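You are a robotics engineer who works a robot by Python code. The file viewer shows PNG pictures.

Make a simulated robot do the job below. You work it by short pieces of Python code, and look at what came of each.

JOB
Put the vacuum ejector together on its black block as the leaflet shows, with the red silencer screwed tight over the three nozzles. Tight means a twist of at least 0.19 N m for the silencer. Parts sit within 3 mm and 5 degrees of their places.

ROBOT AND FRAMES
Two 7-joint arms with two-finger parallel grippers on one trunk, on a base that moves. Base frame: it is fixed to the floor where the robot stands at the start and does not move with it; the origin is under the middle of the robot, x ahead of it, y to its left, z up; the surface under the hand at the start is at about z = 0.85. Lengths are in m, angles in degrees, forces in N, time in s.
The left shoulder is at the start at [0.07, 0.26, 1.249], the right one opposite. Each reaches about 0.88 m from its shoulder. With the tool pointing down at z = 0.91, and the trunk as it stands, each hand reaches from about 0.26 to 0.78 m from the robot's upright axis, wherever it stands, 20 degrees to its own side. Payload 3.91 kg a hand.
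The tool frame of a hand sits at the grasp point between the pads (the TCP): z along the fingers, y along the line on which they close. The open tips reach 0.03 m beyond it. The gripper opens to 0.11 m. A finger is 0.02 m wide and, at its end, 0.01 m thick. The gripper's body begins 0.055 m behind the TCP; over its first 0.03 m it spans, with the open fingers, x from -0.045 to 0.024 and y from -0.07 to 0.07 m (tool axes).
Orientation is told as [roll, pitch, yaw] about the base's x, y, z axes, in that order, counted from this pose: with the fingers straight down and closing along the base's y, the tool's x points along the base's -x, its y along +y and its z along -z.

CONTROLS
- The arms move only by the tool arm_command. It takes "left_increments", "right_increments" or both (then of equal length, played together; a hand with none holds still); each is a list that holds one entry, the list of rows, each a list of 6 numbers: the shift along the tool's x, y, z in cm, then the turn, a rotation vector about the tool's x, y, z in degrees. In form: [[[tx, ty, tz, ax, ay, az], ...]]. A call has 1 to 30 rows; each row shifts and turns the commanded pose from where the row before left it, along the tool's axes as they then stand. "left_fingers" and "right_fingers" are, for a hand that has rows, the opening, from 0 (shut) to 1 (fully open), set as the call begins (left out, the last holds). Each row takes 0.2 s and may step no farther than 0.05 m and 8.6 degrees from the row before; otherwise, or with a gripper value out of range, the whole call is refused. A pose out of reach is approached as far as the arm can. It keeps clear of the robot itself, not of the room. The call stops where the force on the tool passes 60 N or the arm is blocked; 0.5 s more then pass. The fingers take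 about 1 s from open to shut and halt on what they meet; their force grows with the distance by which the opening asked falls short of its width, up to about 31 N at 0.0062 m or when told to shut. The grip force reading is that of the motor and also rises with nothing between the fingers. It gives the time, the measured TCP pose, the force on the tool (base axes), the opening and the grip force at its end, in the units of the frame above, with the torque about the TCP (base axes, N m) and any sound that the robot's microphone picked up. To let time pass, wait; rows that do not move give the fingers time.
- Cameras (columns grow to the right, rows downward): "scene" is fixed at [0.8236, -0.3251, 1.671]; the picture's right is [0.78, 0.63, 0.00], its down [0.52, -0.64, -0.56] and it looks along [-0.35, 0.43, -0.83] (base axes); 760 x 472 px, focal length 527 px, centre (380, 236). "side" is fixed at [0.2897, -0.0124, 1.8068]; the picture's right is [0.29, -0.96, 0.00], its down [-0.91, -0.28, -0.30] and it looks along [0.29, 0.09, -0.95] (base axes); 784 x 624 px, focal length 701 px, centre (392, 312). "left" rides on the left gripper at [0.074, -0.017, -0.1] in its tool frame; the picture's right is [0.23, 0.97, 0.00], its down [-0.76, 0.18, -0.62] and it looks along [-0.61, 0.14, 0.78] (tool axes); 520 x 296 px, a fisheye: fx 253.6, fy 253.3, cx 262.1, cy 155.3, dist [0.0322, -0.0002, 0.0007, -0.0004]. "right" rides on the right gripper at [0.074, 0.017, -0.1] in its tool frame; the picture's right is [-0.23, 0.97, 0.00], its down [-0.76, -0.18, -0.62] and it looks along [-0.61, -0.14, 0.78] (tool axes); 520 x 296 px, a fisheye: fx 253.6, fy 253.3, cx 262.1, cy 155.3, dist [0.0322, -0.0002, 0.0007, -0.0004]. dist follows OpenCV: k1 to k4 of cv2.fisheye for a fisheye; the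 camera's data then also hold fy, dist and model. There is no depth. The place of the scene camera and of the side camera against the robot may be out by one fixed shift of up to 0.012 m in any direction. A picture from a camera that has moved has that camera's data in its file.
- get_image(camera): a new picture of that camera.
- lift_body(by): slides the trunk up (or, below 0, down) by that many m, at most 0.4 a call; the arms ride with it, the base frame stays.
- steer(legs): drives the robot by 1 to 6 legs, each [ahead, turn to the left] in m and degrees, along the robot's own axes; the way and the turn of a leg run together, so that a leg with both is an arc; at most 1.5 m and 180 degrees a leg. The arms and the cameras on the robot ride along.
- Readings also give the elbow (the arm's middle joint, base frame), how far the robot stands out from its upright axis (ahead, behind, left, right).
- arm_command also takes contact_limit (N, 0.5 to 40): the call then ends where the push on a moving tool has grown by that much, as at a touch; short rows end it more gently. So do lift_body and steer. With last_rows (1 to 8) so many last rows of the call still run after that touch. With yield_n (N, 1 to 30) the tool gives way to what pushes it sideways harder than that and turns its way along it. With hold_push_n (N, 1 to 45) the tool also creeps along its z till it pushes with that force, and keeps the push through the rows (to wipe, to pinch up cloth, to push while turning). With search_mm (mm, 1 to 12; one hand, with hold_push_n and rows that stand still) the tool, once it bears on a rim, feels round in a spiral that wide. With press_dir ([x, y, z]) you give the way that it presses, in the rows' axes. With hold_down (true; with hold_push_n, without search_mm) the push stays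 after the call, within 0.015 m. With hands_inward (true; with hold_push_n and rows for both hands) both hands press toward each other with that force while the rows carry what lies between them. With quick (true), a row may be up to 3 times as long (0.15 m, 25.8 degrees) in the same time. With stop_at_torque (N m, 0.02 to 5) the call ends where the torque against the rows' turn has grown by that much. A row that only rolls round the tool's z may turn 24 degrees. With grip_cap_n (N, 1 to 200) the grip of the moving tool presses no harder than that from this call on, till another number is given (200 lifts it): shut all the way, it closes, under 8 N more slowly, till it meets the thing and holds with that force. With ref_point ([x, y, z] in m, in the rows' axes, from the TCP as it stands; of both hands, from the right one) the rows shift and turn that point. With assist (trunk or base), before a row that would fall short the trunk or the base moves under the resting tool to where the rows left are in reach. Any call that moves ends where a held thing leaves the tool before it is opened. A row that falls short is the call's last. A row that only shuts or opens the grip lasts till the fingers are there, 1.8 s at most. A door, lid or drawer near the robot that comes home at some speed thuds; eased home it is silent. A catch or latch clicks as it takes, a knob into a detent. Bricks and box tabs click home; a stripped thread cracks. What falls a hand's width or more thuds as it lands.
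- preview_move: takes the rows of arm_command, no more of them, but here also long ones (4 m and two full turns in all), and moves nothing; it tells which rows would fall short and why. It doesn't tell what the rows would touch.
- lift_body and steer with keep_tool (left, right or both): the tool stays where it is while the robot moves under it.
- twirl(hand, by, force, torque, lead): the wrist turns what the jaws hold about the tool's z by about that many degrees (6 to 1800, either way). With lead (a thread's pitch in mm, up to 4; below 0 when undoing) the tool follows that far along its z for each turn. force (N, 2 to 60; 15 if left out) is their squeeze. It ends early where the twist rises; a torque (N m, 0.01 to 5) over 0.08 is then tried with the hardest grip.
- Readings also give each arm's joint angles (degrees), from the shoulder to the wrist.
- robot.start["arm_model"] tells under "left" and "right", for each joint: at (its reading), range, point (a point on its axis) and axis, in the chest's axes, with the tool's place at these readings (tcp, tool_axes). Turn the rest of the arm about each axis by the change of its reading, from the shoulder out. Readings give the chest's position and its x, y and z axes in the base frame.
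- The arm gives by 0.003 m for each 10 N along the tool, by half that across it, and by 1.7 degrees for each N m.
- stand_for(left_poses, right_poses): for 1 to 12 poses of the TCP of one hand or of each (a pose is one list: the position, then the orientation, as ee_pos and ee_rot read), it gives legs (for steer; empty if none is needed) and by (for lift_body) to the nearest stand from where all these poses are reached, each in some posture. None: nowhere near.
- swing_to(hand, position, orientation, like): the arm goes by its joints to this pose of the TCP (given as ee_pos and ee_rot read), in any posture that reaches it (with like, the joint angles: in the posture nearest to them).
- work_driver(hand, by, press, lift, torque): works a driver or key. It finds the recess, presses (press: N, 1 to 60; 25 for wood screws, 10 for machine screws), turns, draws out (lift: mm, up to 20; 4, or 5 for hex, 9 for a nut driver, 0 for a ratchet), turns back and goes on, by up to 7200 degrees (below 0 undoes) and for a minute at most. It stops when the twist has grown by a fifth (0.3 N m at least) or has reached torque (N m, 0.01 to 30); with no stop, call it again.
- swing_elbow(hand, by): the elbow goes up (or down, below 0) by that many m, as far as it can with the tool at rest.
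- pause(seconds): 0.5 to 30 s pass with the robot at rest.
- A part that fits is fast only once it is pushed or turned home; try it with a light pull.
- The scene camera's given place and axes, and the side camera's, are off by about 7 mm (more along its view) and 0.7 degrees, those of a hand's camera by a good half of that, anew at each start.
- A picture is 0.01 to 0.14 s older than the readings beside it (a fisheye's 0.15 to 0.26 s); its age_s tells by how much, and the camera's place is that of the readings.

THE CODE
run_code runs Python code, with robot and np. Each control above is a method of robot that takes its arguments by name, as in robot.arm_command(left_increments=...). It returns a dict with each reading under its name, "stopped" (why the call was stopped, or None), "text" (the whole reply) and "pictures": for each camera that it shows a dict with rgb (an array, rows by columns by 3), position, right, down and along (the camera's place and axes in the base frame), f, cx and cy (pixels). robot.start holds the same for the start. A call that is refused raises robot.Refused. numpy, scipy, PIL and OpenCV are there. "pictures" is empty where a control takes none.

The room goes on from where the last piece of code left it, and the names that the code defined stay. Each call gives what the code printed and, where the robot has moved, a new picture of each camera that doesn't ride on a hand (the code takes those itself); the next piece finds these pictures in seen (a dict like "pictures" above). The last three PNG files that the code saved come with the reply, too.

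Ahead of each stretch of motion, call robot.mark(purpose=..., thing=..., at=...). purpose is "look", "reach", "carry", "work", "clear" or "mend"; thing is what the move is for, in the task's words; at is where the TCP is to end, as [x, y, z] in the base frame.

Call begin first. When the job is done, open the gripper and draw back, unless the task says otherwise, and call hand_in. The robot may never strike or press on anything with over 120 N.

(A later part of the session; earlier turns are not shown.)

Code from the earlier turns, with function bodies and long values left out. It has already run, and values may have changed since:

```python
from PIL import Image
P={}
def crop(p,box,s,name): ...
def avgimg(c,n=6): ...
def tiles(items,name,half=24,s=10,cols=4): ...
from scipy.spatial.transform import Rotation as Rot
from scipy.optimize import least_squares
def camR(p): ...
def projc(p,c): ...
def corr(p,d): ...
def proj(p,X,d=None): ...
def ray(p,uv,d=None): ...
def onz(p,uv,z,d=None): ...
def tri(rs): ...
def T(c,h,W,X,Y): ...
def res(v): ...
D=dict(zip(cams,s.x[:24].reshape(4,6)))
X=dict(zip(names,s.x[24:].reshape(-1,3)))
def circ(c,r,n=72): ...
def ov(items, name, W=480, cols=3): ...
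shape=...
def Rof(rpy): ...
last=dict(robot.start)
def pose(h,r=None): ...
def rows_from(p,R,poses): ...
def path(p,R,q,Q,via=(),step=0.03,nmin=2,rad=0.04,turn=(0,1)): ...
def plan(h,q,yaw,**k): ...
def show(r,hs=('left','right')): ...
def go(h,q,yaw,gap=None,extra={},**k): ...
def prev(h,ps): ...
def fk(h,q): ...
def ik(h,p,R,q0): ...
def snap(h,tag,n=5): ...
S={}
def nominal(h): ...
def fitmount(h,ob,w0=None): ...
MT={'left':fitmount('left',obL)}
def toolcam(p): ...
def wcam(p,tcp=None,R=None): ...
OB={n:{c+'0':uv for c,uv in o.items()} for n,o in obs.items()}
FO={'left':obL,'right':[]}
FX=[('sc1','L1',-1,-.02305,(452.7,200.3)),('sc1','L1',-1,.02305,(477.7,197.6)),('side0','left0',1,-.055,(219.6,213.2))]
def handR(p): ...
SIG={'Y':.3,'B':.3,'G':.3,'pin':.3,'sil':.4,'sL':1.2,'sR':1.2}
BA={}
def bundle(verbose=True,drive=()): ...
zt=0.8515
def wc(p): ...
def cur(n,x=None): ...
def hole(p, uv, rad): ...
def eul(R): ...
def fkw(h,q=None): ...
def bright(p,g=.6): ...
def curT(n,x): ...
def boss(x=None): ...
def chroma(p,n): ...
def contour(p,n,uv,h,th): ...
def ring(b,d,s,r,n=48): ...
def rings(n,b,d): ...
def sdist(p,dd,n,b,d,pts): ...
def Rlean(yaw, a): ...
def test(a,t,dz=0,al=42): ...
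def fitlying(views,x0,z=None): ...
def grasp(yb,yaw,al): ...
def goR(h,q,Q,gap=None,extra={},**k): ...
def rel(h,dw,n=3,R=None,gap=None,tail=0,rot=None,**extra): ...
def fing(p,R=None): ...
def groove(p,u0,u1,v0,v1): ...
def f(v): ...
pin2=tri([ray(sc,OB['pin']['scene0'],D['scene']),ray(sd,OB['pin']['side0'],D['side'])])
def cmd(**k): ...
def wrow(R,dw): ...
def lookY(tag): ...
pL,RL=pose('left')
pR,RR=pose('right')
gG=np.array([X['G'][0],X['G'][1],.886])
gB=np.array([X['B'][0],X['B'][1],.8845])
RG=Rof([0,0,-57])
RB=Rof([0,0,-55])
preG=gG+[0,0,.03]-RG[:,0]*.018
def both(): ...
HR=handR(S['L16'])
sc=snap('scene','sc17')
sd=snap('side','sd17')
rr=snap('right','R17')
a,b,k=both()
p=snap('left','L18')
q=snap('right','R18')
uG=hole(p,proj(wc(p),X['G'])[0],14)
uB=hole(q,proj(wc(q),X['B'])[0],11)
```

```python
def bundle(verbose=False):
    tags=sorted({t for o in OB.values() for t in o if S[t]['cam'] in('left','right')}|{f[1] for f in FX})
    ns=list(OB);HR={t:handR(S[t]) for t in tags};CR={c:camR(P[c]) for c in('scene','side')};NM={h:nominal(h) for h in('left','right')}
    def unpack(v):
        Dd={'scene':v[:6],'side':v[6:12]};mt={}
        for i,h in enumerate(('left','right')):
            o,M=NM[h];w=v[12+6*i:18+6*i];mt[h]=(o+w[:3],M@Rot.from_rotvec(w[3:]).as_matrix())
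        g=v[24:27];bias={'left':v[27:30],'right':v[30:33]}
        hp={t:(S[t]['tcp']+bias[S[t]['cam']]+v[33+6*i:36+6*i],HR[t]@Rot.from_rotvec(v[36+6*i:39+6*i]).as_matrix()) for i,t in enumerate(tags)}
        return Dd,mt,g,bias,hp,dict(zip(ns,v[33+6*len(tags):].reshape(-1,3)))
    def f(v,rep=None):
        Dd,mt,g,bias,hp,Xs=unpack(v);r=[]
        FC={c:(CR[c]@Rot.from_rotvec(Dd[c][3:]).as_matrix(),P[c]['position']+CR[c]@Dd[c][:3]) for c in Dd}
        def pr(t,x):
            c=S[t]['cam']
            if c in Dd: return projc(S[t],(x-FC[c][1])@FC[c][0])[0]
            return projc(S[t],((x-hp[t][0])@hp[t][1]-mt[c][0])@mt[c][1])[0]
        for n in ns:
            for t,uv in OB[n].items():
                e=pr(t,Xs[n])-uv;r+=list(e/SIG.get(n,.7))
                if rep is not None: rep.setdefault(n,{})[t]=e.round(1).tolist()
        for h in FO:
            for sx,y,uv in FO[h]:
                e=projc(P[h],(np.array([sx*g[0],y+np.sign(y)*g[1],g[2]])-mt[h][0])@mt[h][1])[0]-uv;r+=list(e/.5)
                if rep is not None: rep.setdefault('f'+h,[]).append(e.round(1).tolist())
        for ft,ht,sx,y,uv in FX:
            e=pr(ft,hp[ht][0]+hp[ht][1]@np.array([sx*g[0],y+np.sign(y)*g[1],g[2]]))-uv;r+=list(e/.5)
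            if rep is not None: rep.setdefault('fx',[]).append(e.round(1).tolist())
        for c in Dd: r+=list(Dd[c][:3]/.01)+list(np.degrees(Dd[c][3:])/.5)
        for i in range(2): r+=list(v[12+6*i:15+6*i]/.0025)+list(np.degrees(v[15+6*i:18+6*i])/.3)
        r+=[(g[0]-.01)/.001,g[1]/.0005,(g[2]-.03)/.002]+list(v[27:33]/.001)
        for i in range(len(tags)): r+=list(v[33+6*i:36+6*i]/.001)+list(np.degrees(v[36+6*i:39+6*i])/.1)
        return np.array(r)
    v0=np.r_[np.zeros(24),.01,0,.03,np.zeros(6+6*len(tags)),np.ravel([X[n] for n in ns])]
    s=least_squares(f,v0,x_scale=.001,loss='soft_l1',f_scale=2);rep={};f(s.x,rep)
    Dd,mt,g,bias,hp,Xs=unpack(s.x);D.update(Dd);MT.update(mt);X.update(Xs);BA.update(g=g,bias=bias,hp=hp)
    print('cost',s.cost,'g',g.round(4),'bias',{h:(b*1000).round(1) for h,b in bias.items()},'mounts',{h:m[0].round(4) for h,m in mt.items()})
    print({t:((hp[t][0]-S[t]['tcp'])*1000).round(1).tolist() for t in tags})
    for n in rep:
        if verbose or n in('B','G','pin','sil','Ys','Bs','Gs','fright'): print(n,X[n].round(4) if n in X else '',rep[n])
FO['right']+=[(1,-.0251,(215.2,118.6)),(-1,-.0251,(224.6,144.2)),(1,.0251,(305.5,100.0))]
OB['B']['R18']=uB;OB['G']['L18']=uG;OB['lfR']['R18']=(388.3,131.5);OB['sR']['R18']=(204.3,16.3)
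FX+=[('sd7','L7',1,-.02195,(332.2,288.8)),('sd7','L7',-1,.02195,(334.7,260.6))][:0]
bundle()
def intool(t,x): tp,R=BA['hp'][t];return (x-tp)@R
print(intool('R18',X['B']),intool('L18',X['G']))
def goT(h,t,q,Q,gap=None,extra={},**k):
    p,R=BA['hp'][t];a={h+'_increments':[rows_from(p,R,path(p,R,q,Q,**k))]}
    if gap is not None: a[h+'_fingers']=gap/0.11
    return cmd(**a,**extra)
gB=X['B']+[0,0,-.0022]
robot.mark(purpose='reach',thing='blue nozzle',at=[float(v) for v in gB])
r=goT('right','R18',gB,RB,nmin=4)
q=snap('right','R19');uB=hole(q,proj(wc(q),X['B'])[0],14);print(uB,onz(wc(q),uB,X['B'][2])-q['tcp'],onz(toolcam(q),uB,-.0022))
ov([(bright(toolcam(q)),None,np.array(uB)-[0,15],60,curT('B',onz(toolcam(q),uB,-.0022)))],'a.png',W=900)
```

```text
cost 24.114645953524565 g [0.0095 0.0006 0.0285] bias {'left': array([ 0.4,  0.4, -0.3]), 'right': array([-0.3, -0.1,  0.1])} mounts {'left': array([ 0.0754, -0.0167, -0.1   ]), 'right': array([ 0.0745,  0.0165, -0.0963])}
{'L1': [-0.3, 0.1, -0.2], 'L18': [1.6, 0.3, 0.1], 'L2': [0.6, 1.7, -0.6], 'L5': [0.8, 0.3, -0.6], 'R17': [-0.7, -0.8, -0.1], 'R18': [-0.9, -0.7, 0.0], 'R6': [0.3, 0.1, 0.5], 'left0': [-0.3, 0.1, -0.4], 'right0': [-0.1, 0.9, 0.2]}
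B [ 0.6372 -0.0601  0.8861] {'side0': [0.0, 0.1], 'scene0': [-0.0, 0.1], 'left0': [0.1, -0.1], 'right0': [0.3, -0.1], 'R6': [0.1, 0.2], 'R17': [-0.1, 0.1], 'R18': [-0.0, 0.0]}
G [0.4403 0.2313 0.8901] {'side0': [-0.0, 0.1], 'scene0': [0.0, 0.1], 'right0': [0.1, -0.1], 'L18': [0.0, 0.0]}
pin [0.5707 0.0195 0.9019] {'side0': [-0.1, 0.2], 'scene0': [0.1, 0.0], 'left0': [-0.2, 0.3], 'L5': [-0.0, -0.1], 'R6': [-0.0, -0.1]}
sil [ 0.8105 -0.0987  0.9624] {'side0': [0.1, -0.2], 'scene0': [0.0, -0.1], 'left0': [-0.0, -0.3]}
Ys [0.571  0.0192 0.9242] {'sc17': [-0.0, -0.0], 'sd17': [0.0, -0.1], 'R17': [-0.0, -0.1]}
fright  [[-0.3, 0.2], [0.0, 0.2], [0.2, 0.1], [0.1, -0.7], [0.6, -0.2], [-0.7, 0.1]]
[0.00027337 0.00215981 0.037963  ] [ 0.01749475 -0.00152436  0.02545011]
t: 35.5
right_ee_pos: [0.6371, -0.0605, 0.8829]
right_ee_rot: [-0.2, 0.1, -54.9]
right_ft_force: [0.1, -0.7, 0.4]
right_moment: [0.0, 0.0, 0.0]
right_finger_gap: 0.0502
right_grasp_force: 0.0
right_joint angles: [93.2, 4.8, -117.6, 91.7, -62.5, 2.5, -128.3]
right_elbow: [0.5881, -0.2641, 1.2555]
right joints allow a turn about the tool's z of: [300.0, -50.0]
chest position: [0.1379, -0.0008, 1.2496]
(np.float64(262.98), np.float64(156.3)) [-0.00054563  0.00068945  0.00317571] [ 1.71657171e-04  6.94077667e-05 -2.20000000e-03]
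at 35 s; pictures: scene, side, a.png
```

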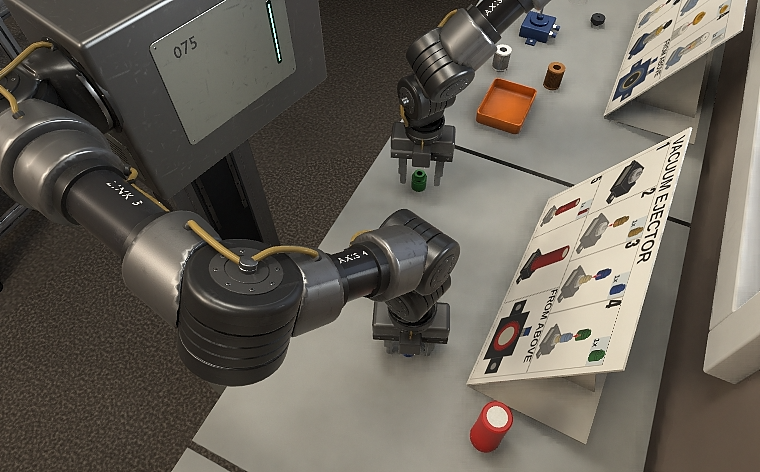

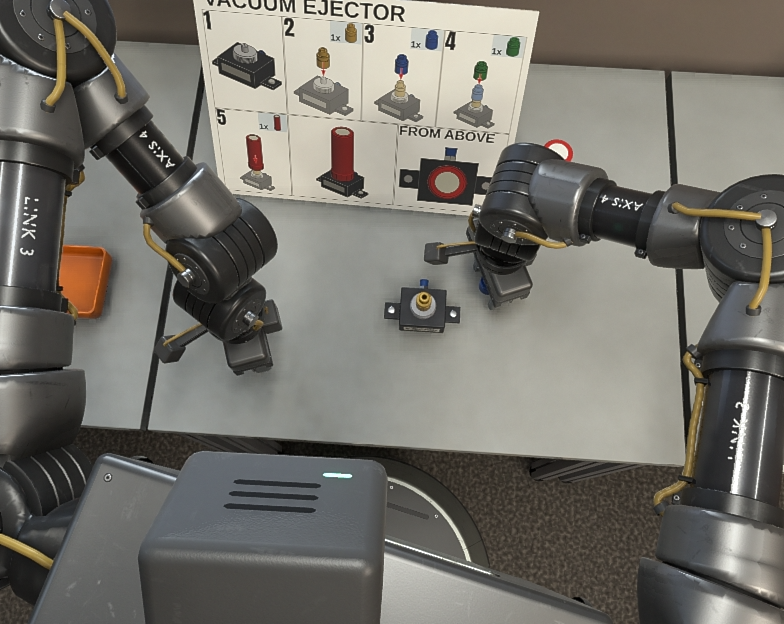

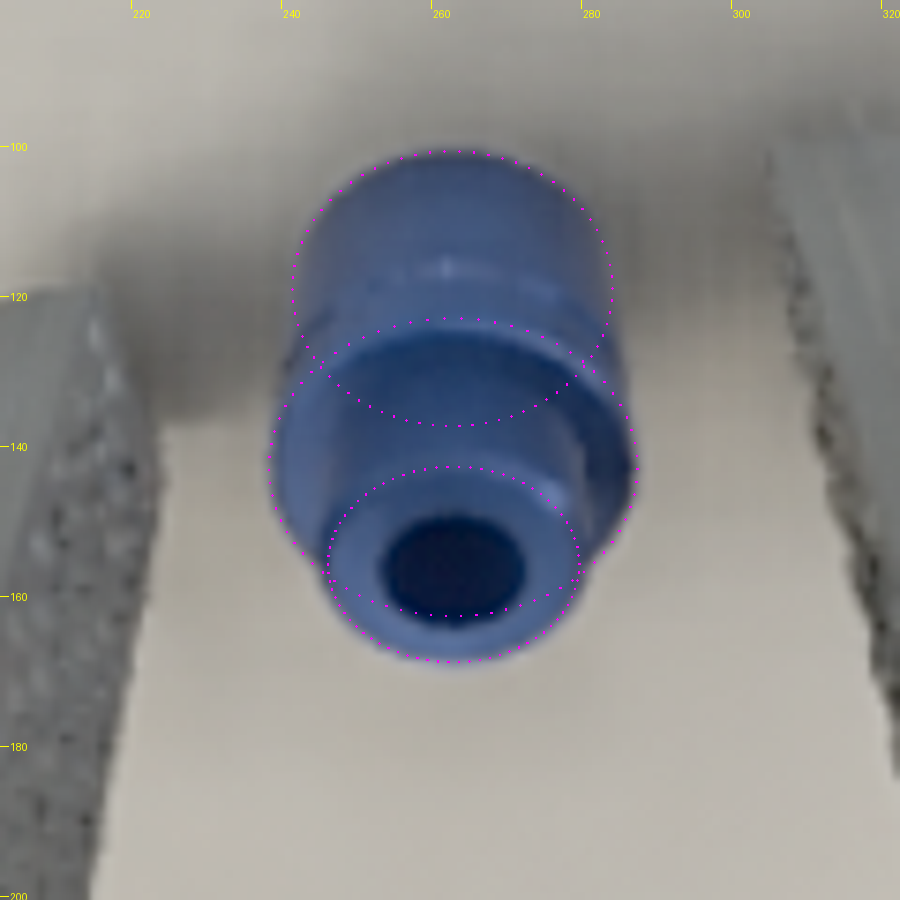

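```python
OB['B']['R19']=uB
r=cmd(right_increments=[[[0]*6]*2],right_fingers=0)
q=snap('right','R20');uB=hole(q,uB,14);print(uB)
assert .022<last['right_finger_gap']<.027
zB=last['right_ee_pos'][2]-zt   # TCP over the nozzle's base
tg=X['Ys']+[0,0,.032+.015]-RB[:,0]*.009
robot.mark(purpose='carry',thing='blue nozzle',at=[float(v) for v in X['Ys']+[0,0,.022]])
p0,_=pose('right')
r=goR('right',tg,RB,via=[(p0[0],p0[1],.978)],step=.018,rad=.045)
q=snap('right','R21');sc=snap('scene','sc21');sd=snap('side','sd21');uB2=hole(q,uB,14);print(uB2)
uY0=proj(wc(q),X['Ys'])[0];print(uY0)
bt=q['tcp']+handR(q)@onz(toolcam(q),uB2,-.0025)
ov([(bright(wc(q)),None,(262,110),65,cur('Y',X['Ys'])+boss()[:2]+cur('B',bt+BA['bias']['right'])),(sc,D['scene'],(407,268),28,cur('Y',X['Ys'])+cur('B',bt))],'a.png',W=780)
```

```text
t: 36.4
right_ee_pos: [0.6366, -0.061, 0.8842]
right_ee_rot: [-0.1, 0.2, -55.3]
right_ft_force: [-0.5, -0.2, 0.2]
right_mean force: [-0.18, -0.02, -0.1]
right_moment: [-0.02, 0.01, -0.03]
right_finger_gap: 0.0242
right_grasp_force: 31.5
right_joint angles: [93.2, 4.8, -117.5, 91.7, -62.6, 2.6, -128.0]
right_elbow: [0.5881, -0.2641, 1.2555]
right joints allow a turn about the tool's z of: [300.0, -50.0]
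chest position: [0.1378, -0.0008, 1.2496]
(np.float64(262.77), np.float64(158.09))
t: 39.4
right_ee_pos: [0.5764, 0.0128, 0.9708]
right_ee_rot: [0.0, -0.2, -55.1]
right_ft_force: [-0.6, 0.6, -0.4]
right_moment: [-0.01, 0.0, 0.0]
right_finger_gap: 0.0242
right_grasp_force: 31.2
right_joint angles: [101.7, -3.2, -109.0, 101.5, -68.6, 7.5, -110.7]
right_elbow: [0.5764, -0.209, 1.3172]
right joints allow a turn about the tool's z of: [280.0, -70.0]
chest position: [0.1365, 0.0012, 1.2509]
(np.float64(263.15), np.float64(157.23))
[258.89007072  96.55133995]
at 39 s; pictures: scene, side, a.png
```

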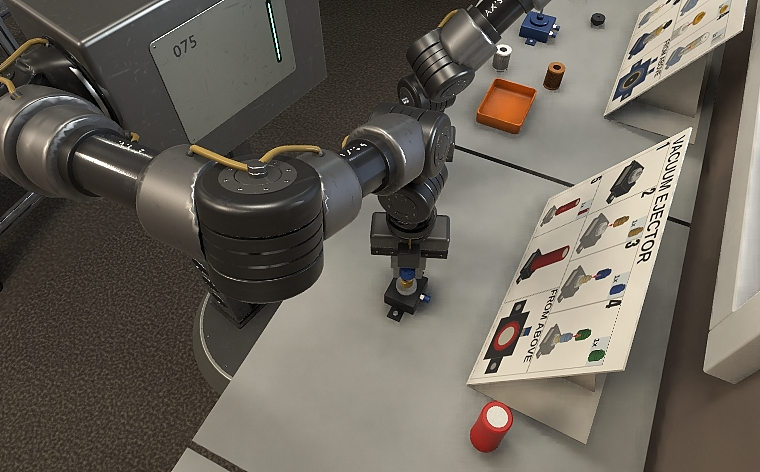

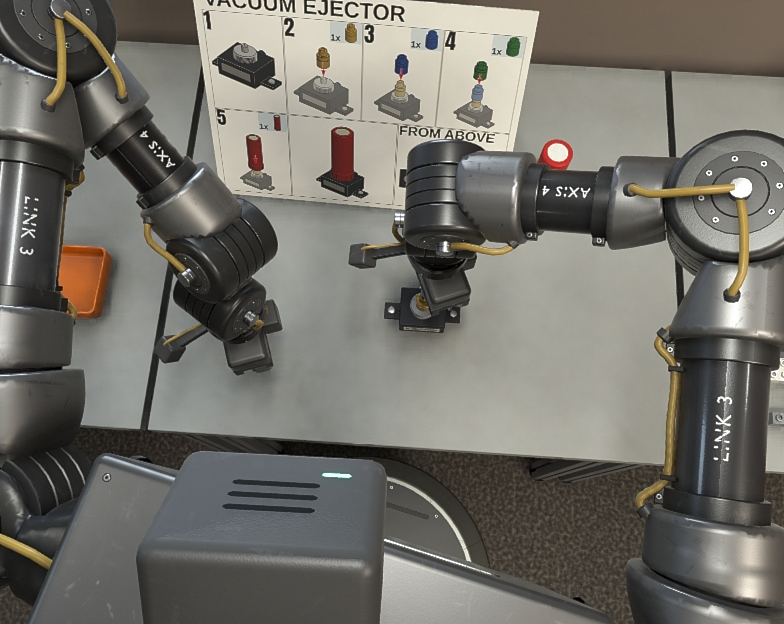

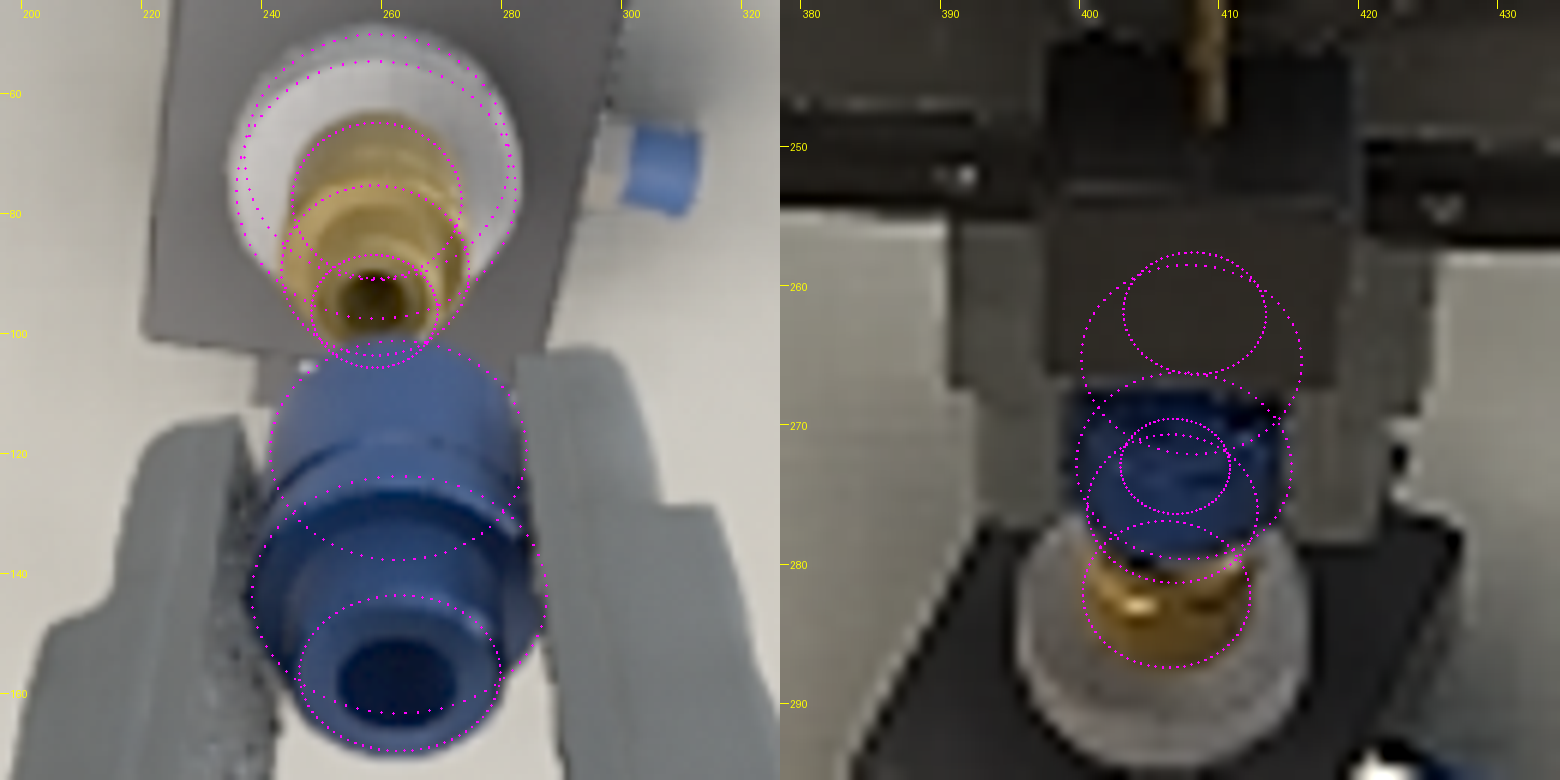

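```python
q=S['R21'];uY=hole(q,(258.8,94.9),7.5);print(uY)
HR=handR(q);w=wc(q)
ty=onz(w,uY,X['Ys'][2]-.0004);bT2=onz(toolcam(q),(262.8,158.1),-.0025)+[0,0,.034]
bb=q['tcp']+BA['bias']['right']+HR@bT2;d=ty-bb;print(bT2,d)
robot.mark(purpose='carry',thing='blue nozzle',at=[float(v) for v in X['Ys']+[0,0,.022]])
dxy=np.array([d[0],d[1],0])
rows=[wrow(HR,dxy*f+[0,0,-z]) for f,z in[(.4,.002),(.35,.003),(.25,.003),(0,.003)]]+[wrow(HR,[0,0,-.002])]*9
r=cmd(right_increments=[rows],contact_limit=5)
def lookB(tag):
    q=snap('right','R'+tag);sc=snap('scene','sc'+tag)
    u=hole(q,(262.8,158.1),12);bt=q['tcp']+BA['bias']['right']+handR(q)@(bT2-[0,0,.034]);print('bore',u,'base - yellow top',((bt-[0,0,.034]-X['Ys'])*1000).round(1))
    ov([(bright(wc(q)),None,(262,120),60,cur('Y',X['Ys'])[:1]+boss()[:2]+cur('B',bt)),(bright(sc),D['scene'],(407,278),20,cur('Y',X['Ys'])[:1]+cur('B',X['Ys']+[0,0,.024])[:1])],'a.png',W=780)
lookB('22')
```

```text
(np.float64(258.94), np.float64(95.04))
[-0.00065495 -0.00020447  0.0315    ] [-0.00575667  0.00805992 -0.01564114]
t: 41.6
right_ee_pos: [0.5699, 0.0194, 0.9553]
right_ee_rot: [0.0, -0.1, -55.1]
right_ft_force: [-0.5, -0.8, -1.3]
right_moment: [0.0, 0.02, 0.02]
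right_finger_gap: 0.0242
right_grasp_force: 31.3
right_joint angles: [100.0, -4.7, -109.8, 100.6, -68.1, 6.0, -110.2]
right_elbow: [0.5787, -0.1999, 1.3062]
right joints allow a turn about the tool's z of: [280.0, -70.0]
chest position: [0.1363, 0.0008, 1.2509]
stopped in row 9 (right hand): the force on the tool changed by as much as was asked; the commanded pose now lies on the row's line, as far along as the tool got
bore (np.float64(262.64), np.float64(158.16)) base - yellow top [-1.1 -0.6 -0.3]
at 42 s; pictures: scene, side, a.png
```

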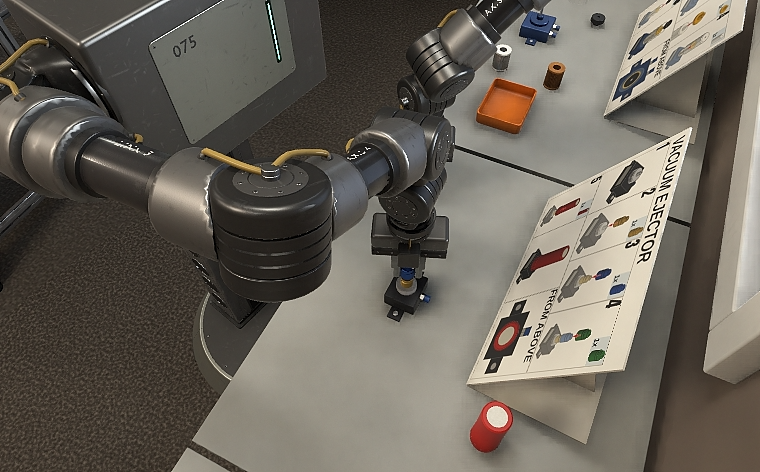

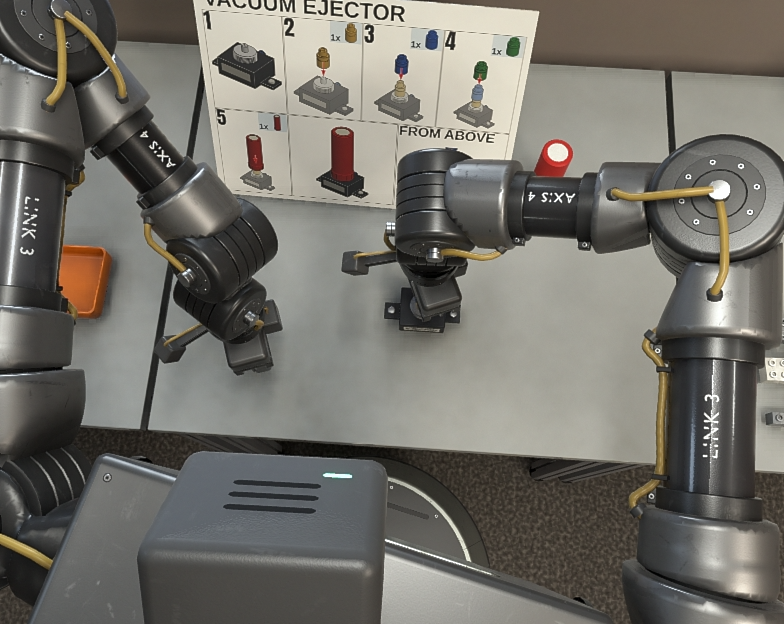

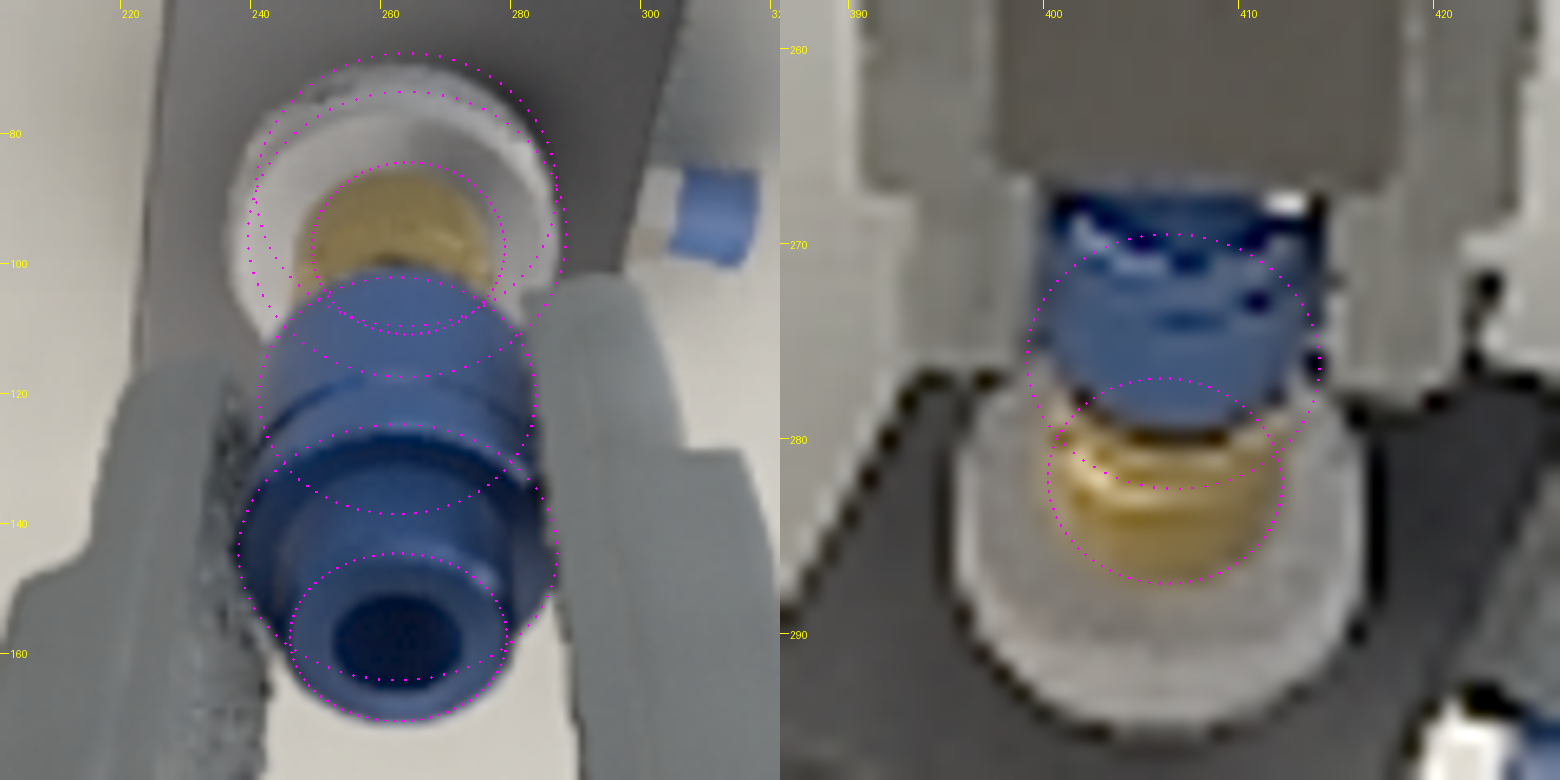

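```python
r=cmd(right_increments=[[[-.11,-.02,0,0,0,0],[0,0,.1,0,0,0]]+[[0,0,.17,0,0,0]]*7],contact_limit=6)
lookB('23')
```

```text
t: 44.0
right_ee_pos: [0.5718, 0.0189, 0.9465]
right_ee_rot: [0.0, -0.1, -55.1]
right_ft_force: [0.1, -0.2, 0.4]
right_moment: [0.02, 0.01, 0.0]
right_finger_gap: 0.0242
right_grasp_force: 31.2
right_joint angles: [99.1, -4.8, -110.5, 100.1, -67.7, 5.2, -110.7]
right_elbow: [0.5808, -0.1991, 1.3001]
right joints allow a turn about the tool's z of: [280.0, -70.0]
chest position: [0.1365, 0.0009, 1.2508]
stopped in row 9 (right hand): the force on the tool changed by as much as was asked; the commanded pose now lies on the row's line, as far along as the tool got
bore (np.float64(262.71), np.float64(158.22)) base - yellow top [ 0.8 -1.1 -9.1]
at 44 s; pictures: scene, side, a.png
```

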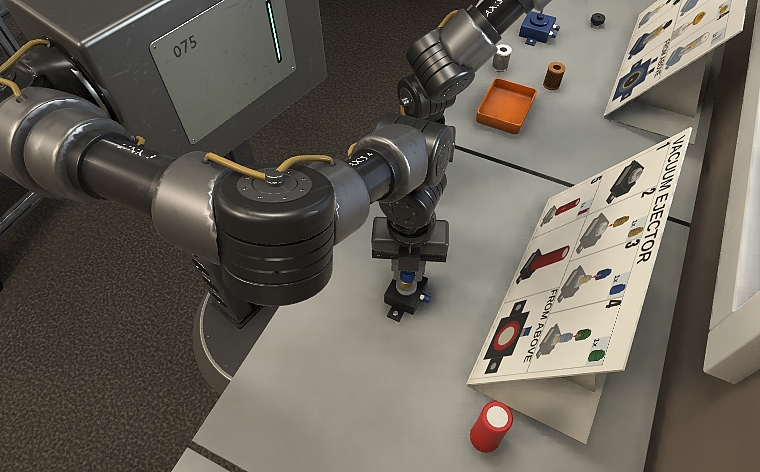

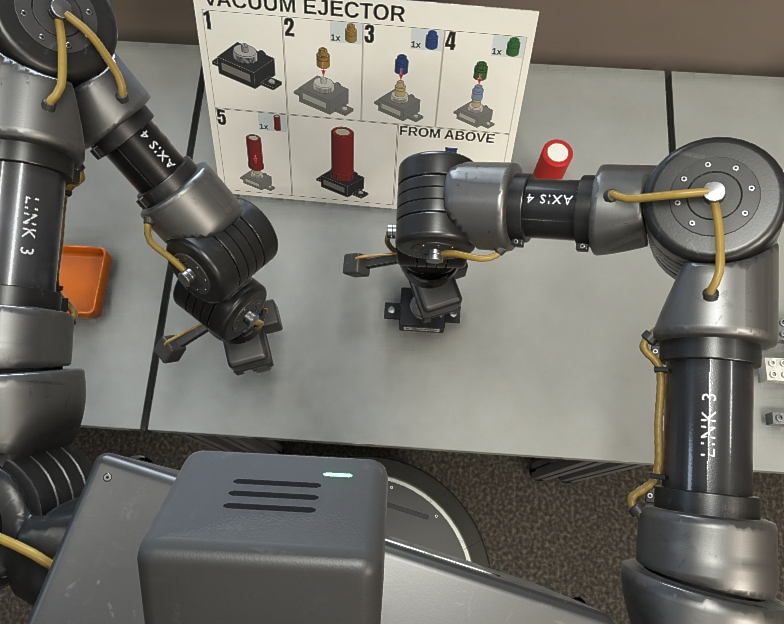

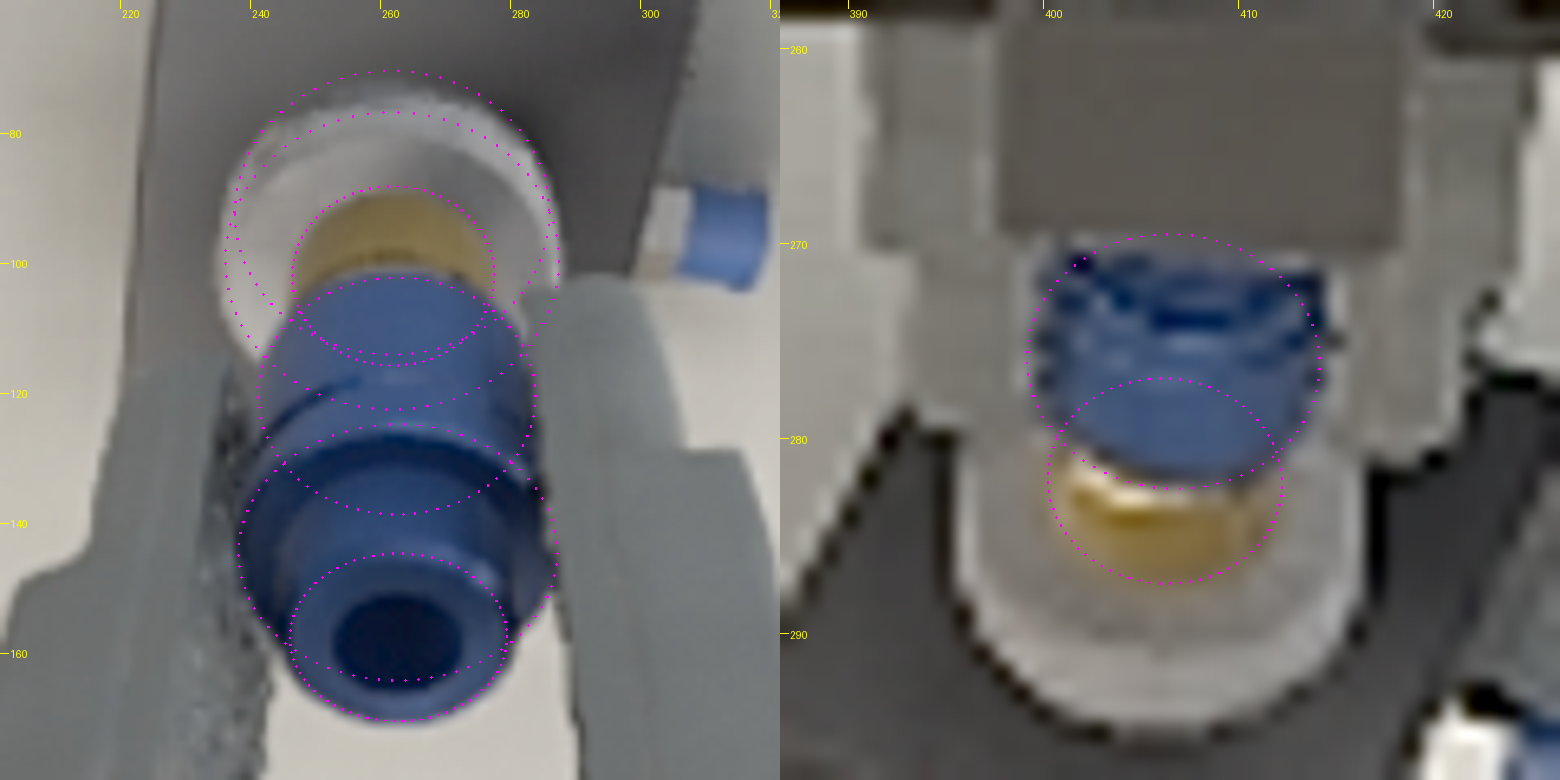

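```python
robot.mark(purpose='work',thing='blue nozzle',at=[float(v) for v in X['Ys']+[0,0,.022]])
r=cmd(right_increments=[[[0]*6]*4],hold_push_n=14)
lookB('24')
# clearance of hand and wrist to the leaflet at the silencer
A0,B0,C0=X['lfR'],X['lfL'],X['lfTR']
e1=(B0-A0);L1=np.linalg.norm(e1);e1/=L1;e2=C0-A0;e2-=e1*(e2@e1);L2=np.linalg.norm(e2);e2/=L2
def dleaf(x):
    x=np.atleast_2d(x)-A0;a=np.clip(x@e1,0,L1);b=np.clip(x@e2,0,L2);return np.linalg.norm(x-np.outer(a,e1)-np.outer(b,e2),axis=1)
def box(x,y,z): return np.array(np.meshgrid(np.linspace(*x,7),np.linspace(*y,9),np.linspace(*z,7))).reshape(3,-1).T
parts={'body':box((-.03,.028),(-.07,.07),(-.11,-.055)),'motor':box((-.05,0),(-.025,.025),(-.11,-.04)),'cam':box((.055,.1),(-.005,.04),(-.13,-.085)),'fing':box((-.012,.012),(-.055,.055),(-.055,.03))}
for yw in(-55,-62,-68,-75,-82):
  for z in(.955,1.0,1.03):
    t=np.array([X['sil'][0],X['sil'][1],z]);R=Rof([0,0,yw])
    qq,e=ik('right',t-last['chest position'],R,np.array(last['right_joint angles']))
    print(yw,z,{k:dleaf(v@R.T+t).min().round(3) for k,v in parts.items()},qq.round(0),round(e,1),dleaf(np.array(fk('right',qq)[2][4:])+last['chest position']).round(3))
```

```text
t: 45.0
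right_ee_pos: [0.5717, 0.0189, 0.9464]
right_ee_rot: [0.1, -0.1, -55.1]
right_ft_force: [0.6, -2.2, 13.8]
right_mean force: [-0.29, -1.27, 10.67]
right_moment: [-0.04, 0.06, 0.01]
right_finger_gap: 0.0241
right_grasp_force: 31.3
right_joint angles: [99.0, -4.8, -110.5, 99.9, -67.7, 5.1, -110.7]
right_elbow: [0.5808, -0.1991, 1.3001]
right joints allow a turn about the tool's z of: [280.0, -70.0]
chest position: [0.1355, 0.0001, 1.2503]
bore (np.float64(262.75), np.float64(158.45)) base - yellow top [ 0.7 -1.1 -9.2]
-55 0.955 {'body': np.float64(0.006), 'motor': np.float64(0.05), 'cam': np.float64(0.033), 'fing': np.float64(0.028)} [ 101.   -8. -146.   48.  -47.   44. -147.] 0.0 [0.168 0.115 0.093]
-55 1.0 {'body': np.float64(0.01), 'motor': np.float64(0.056), 'cam': np.float64(0.056), 'fing': np.float64(0.027)} [ 105.   -8. -145.   50.  -50.   46. -147.] 0.0 [0.194 0.136 0.111]
-55 1.03 {'body': np.float64(0.023), 'motor': np.float64(0.065), 'cam': np.float64(0.071), 'fing': np.float64(0.027)} [ 109.   -8. -145.   51.  -50.   49. -147.] 0.0 [0.215 0.154 0.124]
-62 0.955 {'body': np.float64(0.013), 'motor': np.float64(0.053), 'cam': np.float64(0.026), 'fing': np.float64(0.035)} [ 100.   -8. -144.   47.  -49.   43. -142.] 0.0 [0.167 0.115 0.093]
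-62 1.0 {'body': np.float64(0.013), 'motor': np.float64(0.058), 'cam': np.float64(0.049), 'fing': np.float64(0.033)} [ 105.   -8. -143.   49.  -52.   46. -142.] 0.0 [0.193 0.136 0.111]
-62 1.03 {'body': np.float64(0.022), 'motor': np.float64(0.066), 'cam': np.float64(0.064), 'fing': np.float64(0.033)} [ 108.   -8. -144.   50.  -52.   48. -142.] 0.0 [0.214 0.154 0.124]
-68 0.955 {'body': np.float64(0.019), 'motor': np.float64(0.055), 'cam': np.float64(0.021), 'fing': np.float64(0.04)} [ 100.   -8. -143.   46.  -51.   43. -137.] 0.0 [0.166 0.115 0.093]
-68 1.0 {'body': np.float64(0.019), 'motor': np.float64(0.06), 'cam': np.float64(0.043), 'fing': np.float64(0.038)} [ 105.   -8. -142.   48.  -53.   45. -138.] 0.0 [0.193 0.136 0.111]
-68 1.03 {'body': np.float64(0.023), 'motor': np.float64(0.068), 'cam': np.float64(0.058), 'fing': np.float64(0.038)} [ 108.   -8. -143.   49.  -54.   48. -138.] 0.0 [0.213 0.154 0.124]
-75 0.955 {'body': np.float64(0.027), 'motor': np.float64(0.058), 'cam': np.float64(0.015), 'fing': np.float64(0.046)} [  99.   -8. -142.   45.  -53.   42. -132.] 0.0 [0.165 0.115 0.093]
-75 1.0 {'body': np.float64(0.027), 'motor': np.float64(0.063), 'cam': np.float64(0.037), 'fing': np.float64(0.044)} [ 104.   -8. -141.   47.  -55.   45. -132.] 0.0 [0.192 0.136 0.111]
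-75 1.03 {'body': np.float64(0.029), 'motor': np.float64(0.07), 'cam': np.float64(0.052), 'fing': np.float64(0.044)} [ 107.   -8. -142.   48.  -56.   47. -132.] 0.0 [0.213 0.154 0.124]
-82 0.955 {'body': np.float64(0.034), 'motor': np.float64(0.061), 'cam': np.float64(0.006), 'fing': np.float64(0.047)} [  99.   -8. -141.   44.  -55.   42. -126.] 0.0 [0.164 0.115 0.093]
-82 1.0 {'body': np.float64(0.036), 'motor': np.float64(0.066), 'cam': np.float64(0.029), 'fing': np.float64(0.049)} [ 104.   -8. -140.   46.  -57.   44. -127.] 0.0 [0.191 0.136 0.111]
-82 1.03 {'body': np.float64(0.036), 'motor': np.float64(0.073), 'cam': np.float64(0.044), 'fing': np.float64(0.05)} [ 107.   -8. -141.   47.  -58.   47. -127.] 0.0 [0.212 0.154 0.124]
at 45 s; pictures: scene, side, a.png
```

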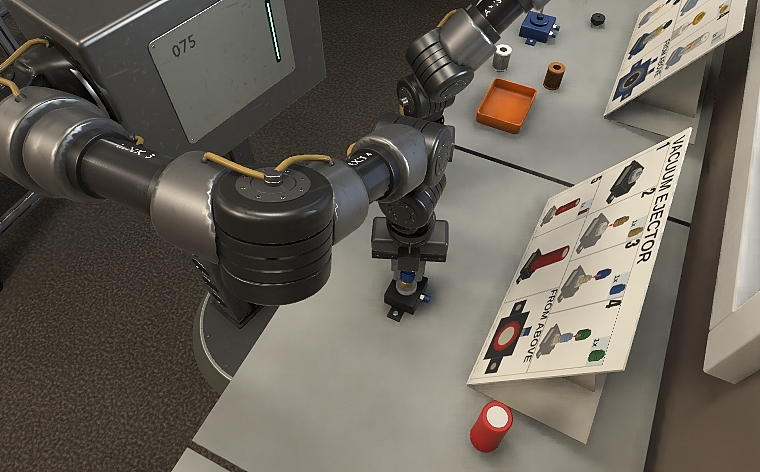

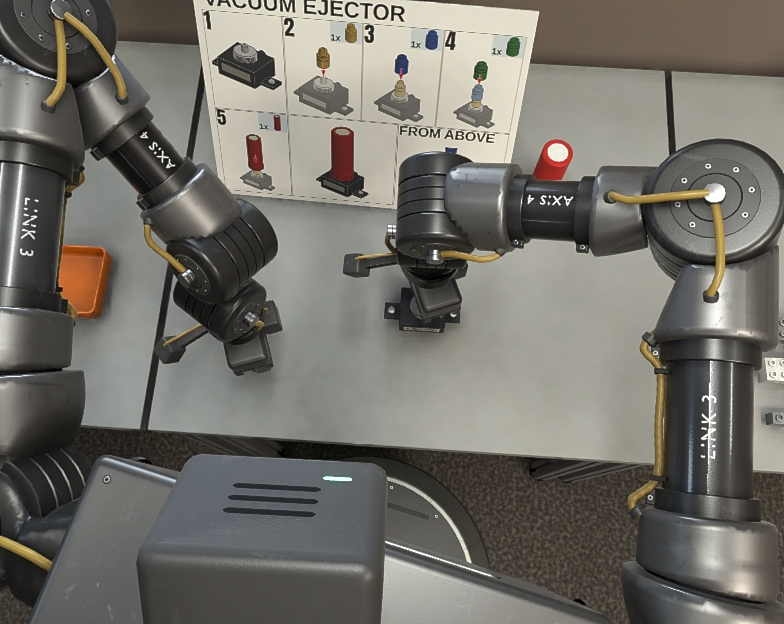

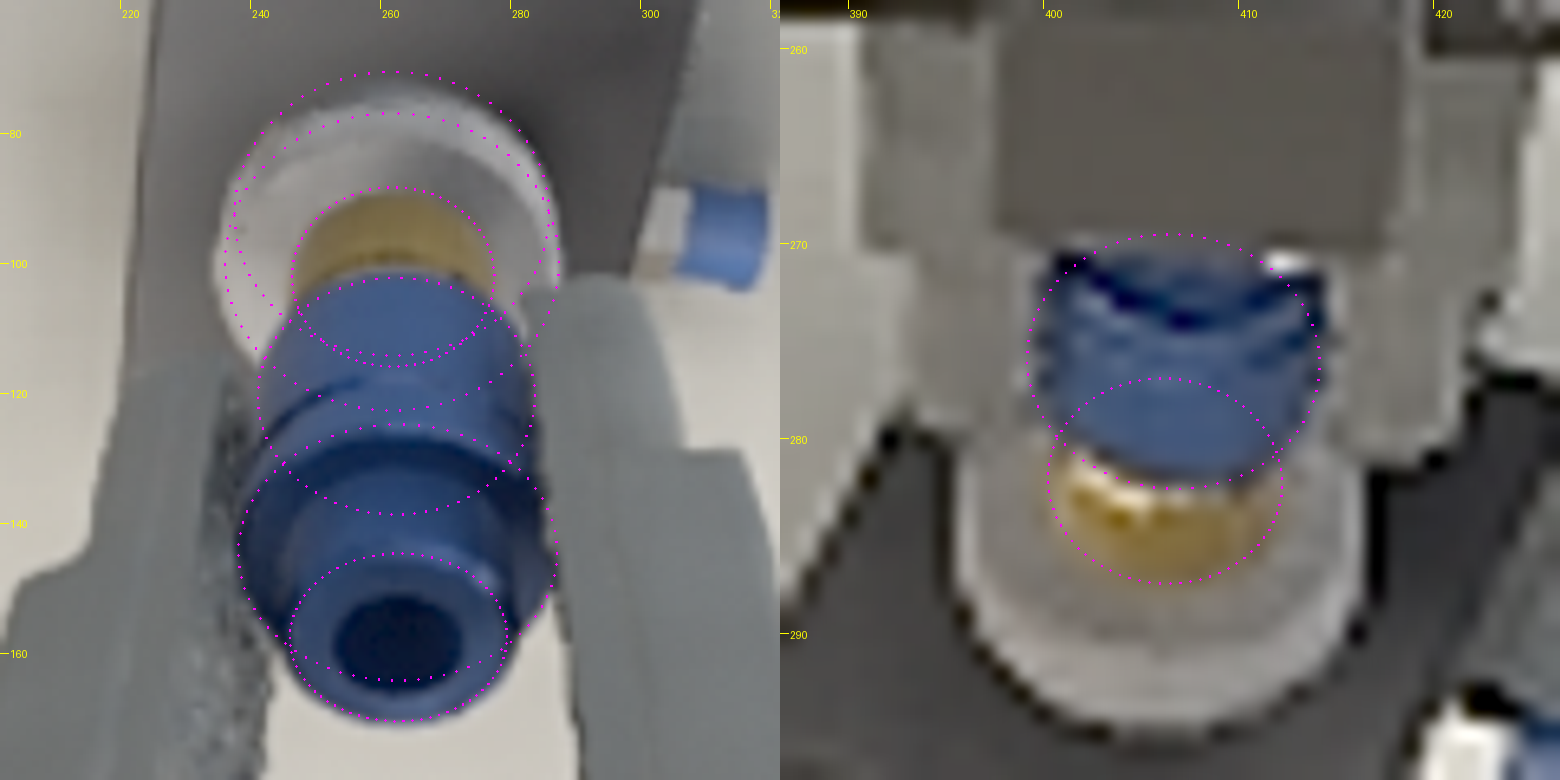

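```python
robot.mark(purpose='clear',thing='blue nozzle',at=[.571,.019,1.0])
r=cmd(right_increments=[[[0,0,-.22,0,0,0]]*2])
r=cmd(right_increments=[[[0,0,-.05,0,0,0]]*2],right_fingers=.062/.11)
q=snap('right','R25');p=snap('left','L25')
OB['G']['L25']=hole(p,uG,14);print(OB['G']['L25'],hole(q,(262.8,158.1),12))
RS=Rof([0,0,-70]);gS=np.array([X['sil'][0],X['sil'][1],.961])
pR,RR=pose('right')
b=path(pR,RR,gS+[0,0,.045],RS,via=[(pR[0],pR[1],1.018),(.73,-.1,1.018)],step=.032,rad=.04,turn=(.2,.9))
RL=handR(p);pL=p['tcp']+BA['bias']['left']+X['G']-onz(wc(p),OB['G']['L25'],X['G'][2]);print(pL)
gG=np.array([X['G'][0],X['G'][1],.885])
a=path(pL,RL,gG,RG,nmin=5)
rl=[[0]*6]*(len(b)-len(a))+rows_from(pL,RL,a)
k=dict(left_increments=[rl],right_increments=[rows_from(pR,RR,b)])
for t,R in b: print(t.round(3),{n:float(dleaf(v@R.T+t).min().round(3)) for n,v in parts.items()})
print(robot.preview_move(**k)['text'])
```

```text
t: 45.6
right_ee_pos: [0.5718, 0.0189, 0.9464]
right_ee_rot: [0.1, -0.1, -55.1]
right_ft_force: [-0.2, -1.3, 2.9]
right_moment: [-0.03, 0.01, -0.01]
right_finger_gap: 0.0241
right_grasp_force: 30.8
right_joint angles: [99.0, -4.8, -110.5, 100.0, -67.7, 5.2, -110.7]
right_elbow: [0.5808, -0.1991, 1.3001]
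right joints allow a turn about the tool's z of: [280.0, -70.0]
chest position: [0.1363, -0.0002, 1.2509]
t: 46.7
right_ee_pos: [0.5721, 0.0192, 0.9463]
right_ee_rot: [0.1, -0.1, -55.1]
right_ft_force: [-0.1, 0.7, 0.1]
right_moment: [0.01, 0.0, -0.01]
right_finger_gap: 0.0622
right_grasp_force: 0.1
right_joint angles: [99.0, -4.8, -110.5, 100.0, -67.7, 5.2, -110.7]
right_elbow: [0.5808, -0.1991, 1.3001]
right joints allow a turn about the tool's z of: [280.0, -70.0]
chest position: [0.1368, 0.0011, 1.2505]
(np.float64(264.3), np.float64(99.19)) (np.float64(262.48), np.float64(160.41))
[0.45093111 0.21797512 0.91542608]
[0.572 0.019 0.957] {'body': 0.148, 'motor': 0.169, 'cam': 0.216, 'fing': 0.124}
[0.572 0.019 0.972] {'body': 0.156, 'motor': 0.177, 'cam': 0.224, 'fing': 0.131}
[0.573 0.019 0.992] {'body': 0.165, 'motor': 0.187, 'cam': 0.233, 'fing': 0.141}
[0.582 0.011 1.011] {'body': 0.168, 'motor': 0.189, 'cam': 0.236, 'fing': 0.143}
[ 0.602 -0.004  1.018] {'body': 0.157, 'motor': 0.179, 'cam': 0.223, 'fing': 0.132}
[ 0.624 -0.02   1.018] {'body': 0.141, 'motor': 0.164, 'cam': 0.206, 'fing': 0.116}
[ 0.648 -0.038  1.018] {'body': 0.125, 'motor': 0.149, 'cam': 0.187, 'fing': 0.099}
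[ 0.671 -0.056  1.018] {'body': 0.108, 'motor': 0.137, 'cam': 0.168, 'fing': 0.082}
[ 0.694 -0.073  1.018] {'body': 0.094, 'motor': 0.126, 'cam': 0.15, 'fing': 0.066}
[ 0.718 -0.088  1.017] {'body': 0.081, 'motor': 0.113, 'cam': 0.131, 'fing': 0.053}
[ 0.742 -0.097  1.016] {'body': 0.064, 'motor': 0.098, 'cam': 0.109, 'fing': 0.039}
[ 0.765 -0.099  1.013] {'body': 0.044, 'motor': 0.084, 'cam': 0.087, 'fing': 0.033}
[ 0.785 -0.099  1.01 ] {'body': 0.029, 'motor': 0.073, 'cam': 0.068, 'fing': 0.035}
[ 0.8   -0.099  1.008] {'body': 0.022, 'motor': 0.066, 'cam': 0.054, 'fing': 0.038}
[ 0.811 -0.099  1.006] {'body': 0.022, 'motor': 0.062, 'cam': 0.044, 'fing': 0.04}
every row is in reach
at 47 s; pictures: scene, side
```

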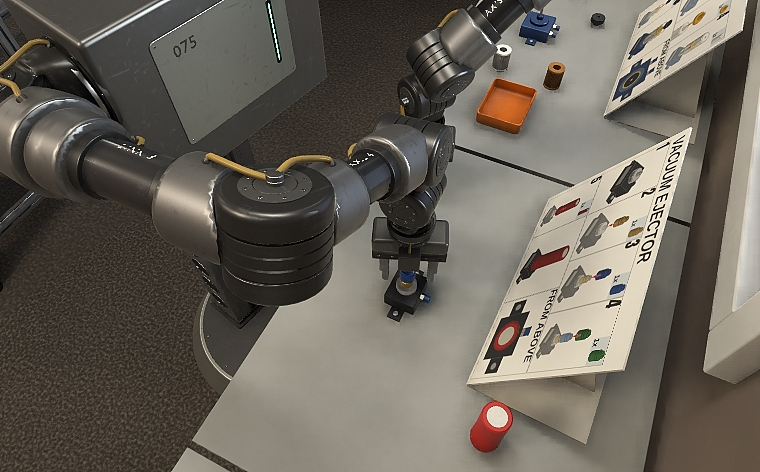

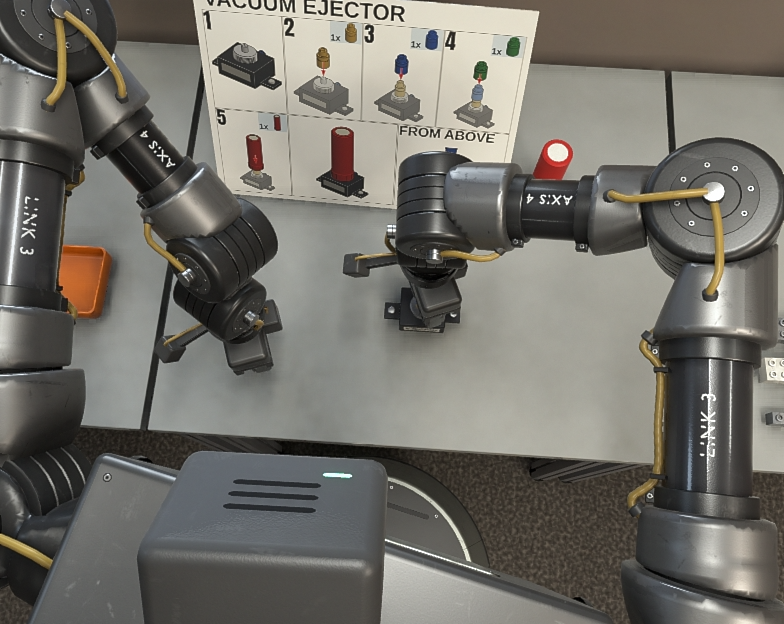

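```python
robot.mark(purpose='reach',thing='green nozzle',at=[float(v) for v in gG])
r=cmd(**k)
q=snap('right','R26');p=snap('left','L26');sc=snap('scene','sc26');sd=snap('side','sd26')
uG=hole(p,proj(wc(p),X['G'])[0],17);print(uG,onz(toolcam(p),uG,-.005),p['tcp'])
X['Bs']=X['Ys']+[0,0,.0245]
shape['G']=[(0,.0146),(.0285,.0146),(None,.0105)]
ov([(bright(toolcam(p)),None,np.array(uG)-[0,18],60,curT('G',onz(toolcam(p),uG,-.005))),(wc(q),None,(262,95),65,cur('sil')),(sc,D['scene'],(407,275),20,cur('B',X['Bs'])),(sd,D['side'],(424,298),20,cur('B',X['Bs']))],'a.png',W=700,cols=2)
```

```text
t: 50.2
left_ee_pos: [0.4411, 0.2301, 0.8852]
left_ee_rot: [0.2, 0.0, -56.8]
left_ft_force: [-0.9, 0.2, -0.7]
left_moment: [0.03, -0.02, 0.01]
left_finger_gap: 0.054
left_grasp_force: 0.1
left_joint angles: [95.0, 25.5, -131.3, 142.7, -60.2, -27.0, 141.4]
left_elbow: [0.561, 0.3993, 1.2612]
right_ee_pos: [0.8092, -0.0985, 1.004]
right_ee_rot: [-0.1, 0.0, -69.8]
right_ft_force: [-1.0, 0.3, -0.7]
right_moment: [-0.01, -0.02, -0.04]
right_finger_gap: 0.0622
right_grasp_force: 0.1
right_joint angles: [101.7, -7.1, -132.4, 42.4, -66.6, 39.7, -146.7]
right_elbow: [0.5744, -0.1879, 1.3037]
left joints allow a turn about the tool's z of: [310.0, -30.0]
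right joints allow a turn about the tool's z of: [340.0, -40.0]
chest position: [0.1363, 0.001, 1.2506]
(np.float64(261.25), np.float64(160.76)) [-0.00118679  0.00076669 -0.005     ] [0.4411 0.2301 0.8852]
at 50 s; pictures: scene, side, a.png
```

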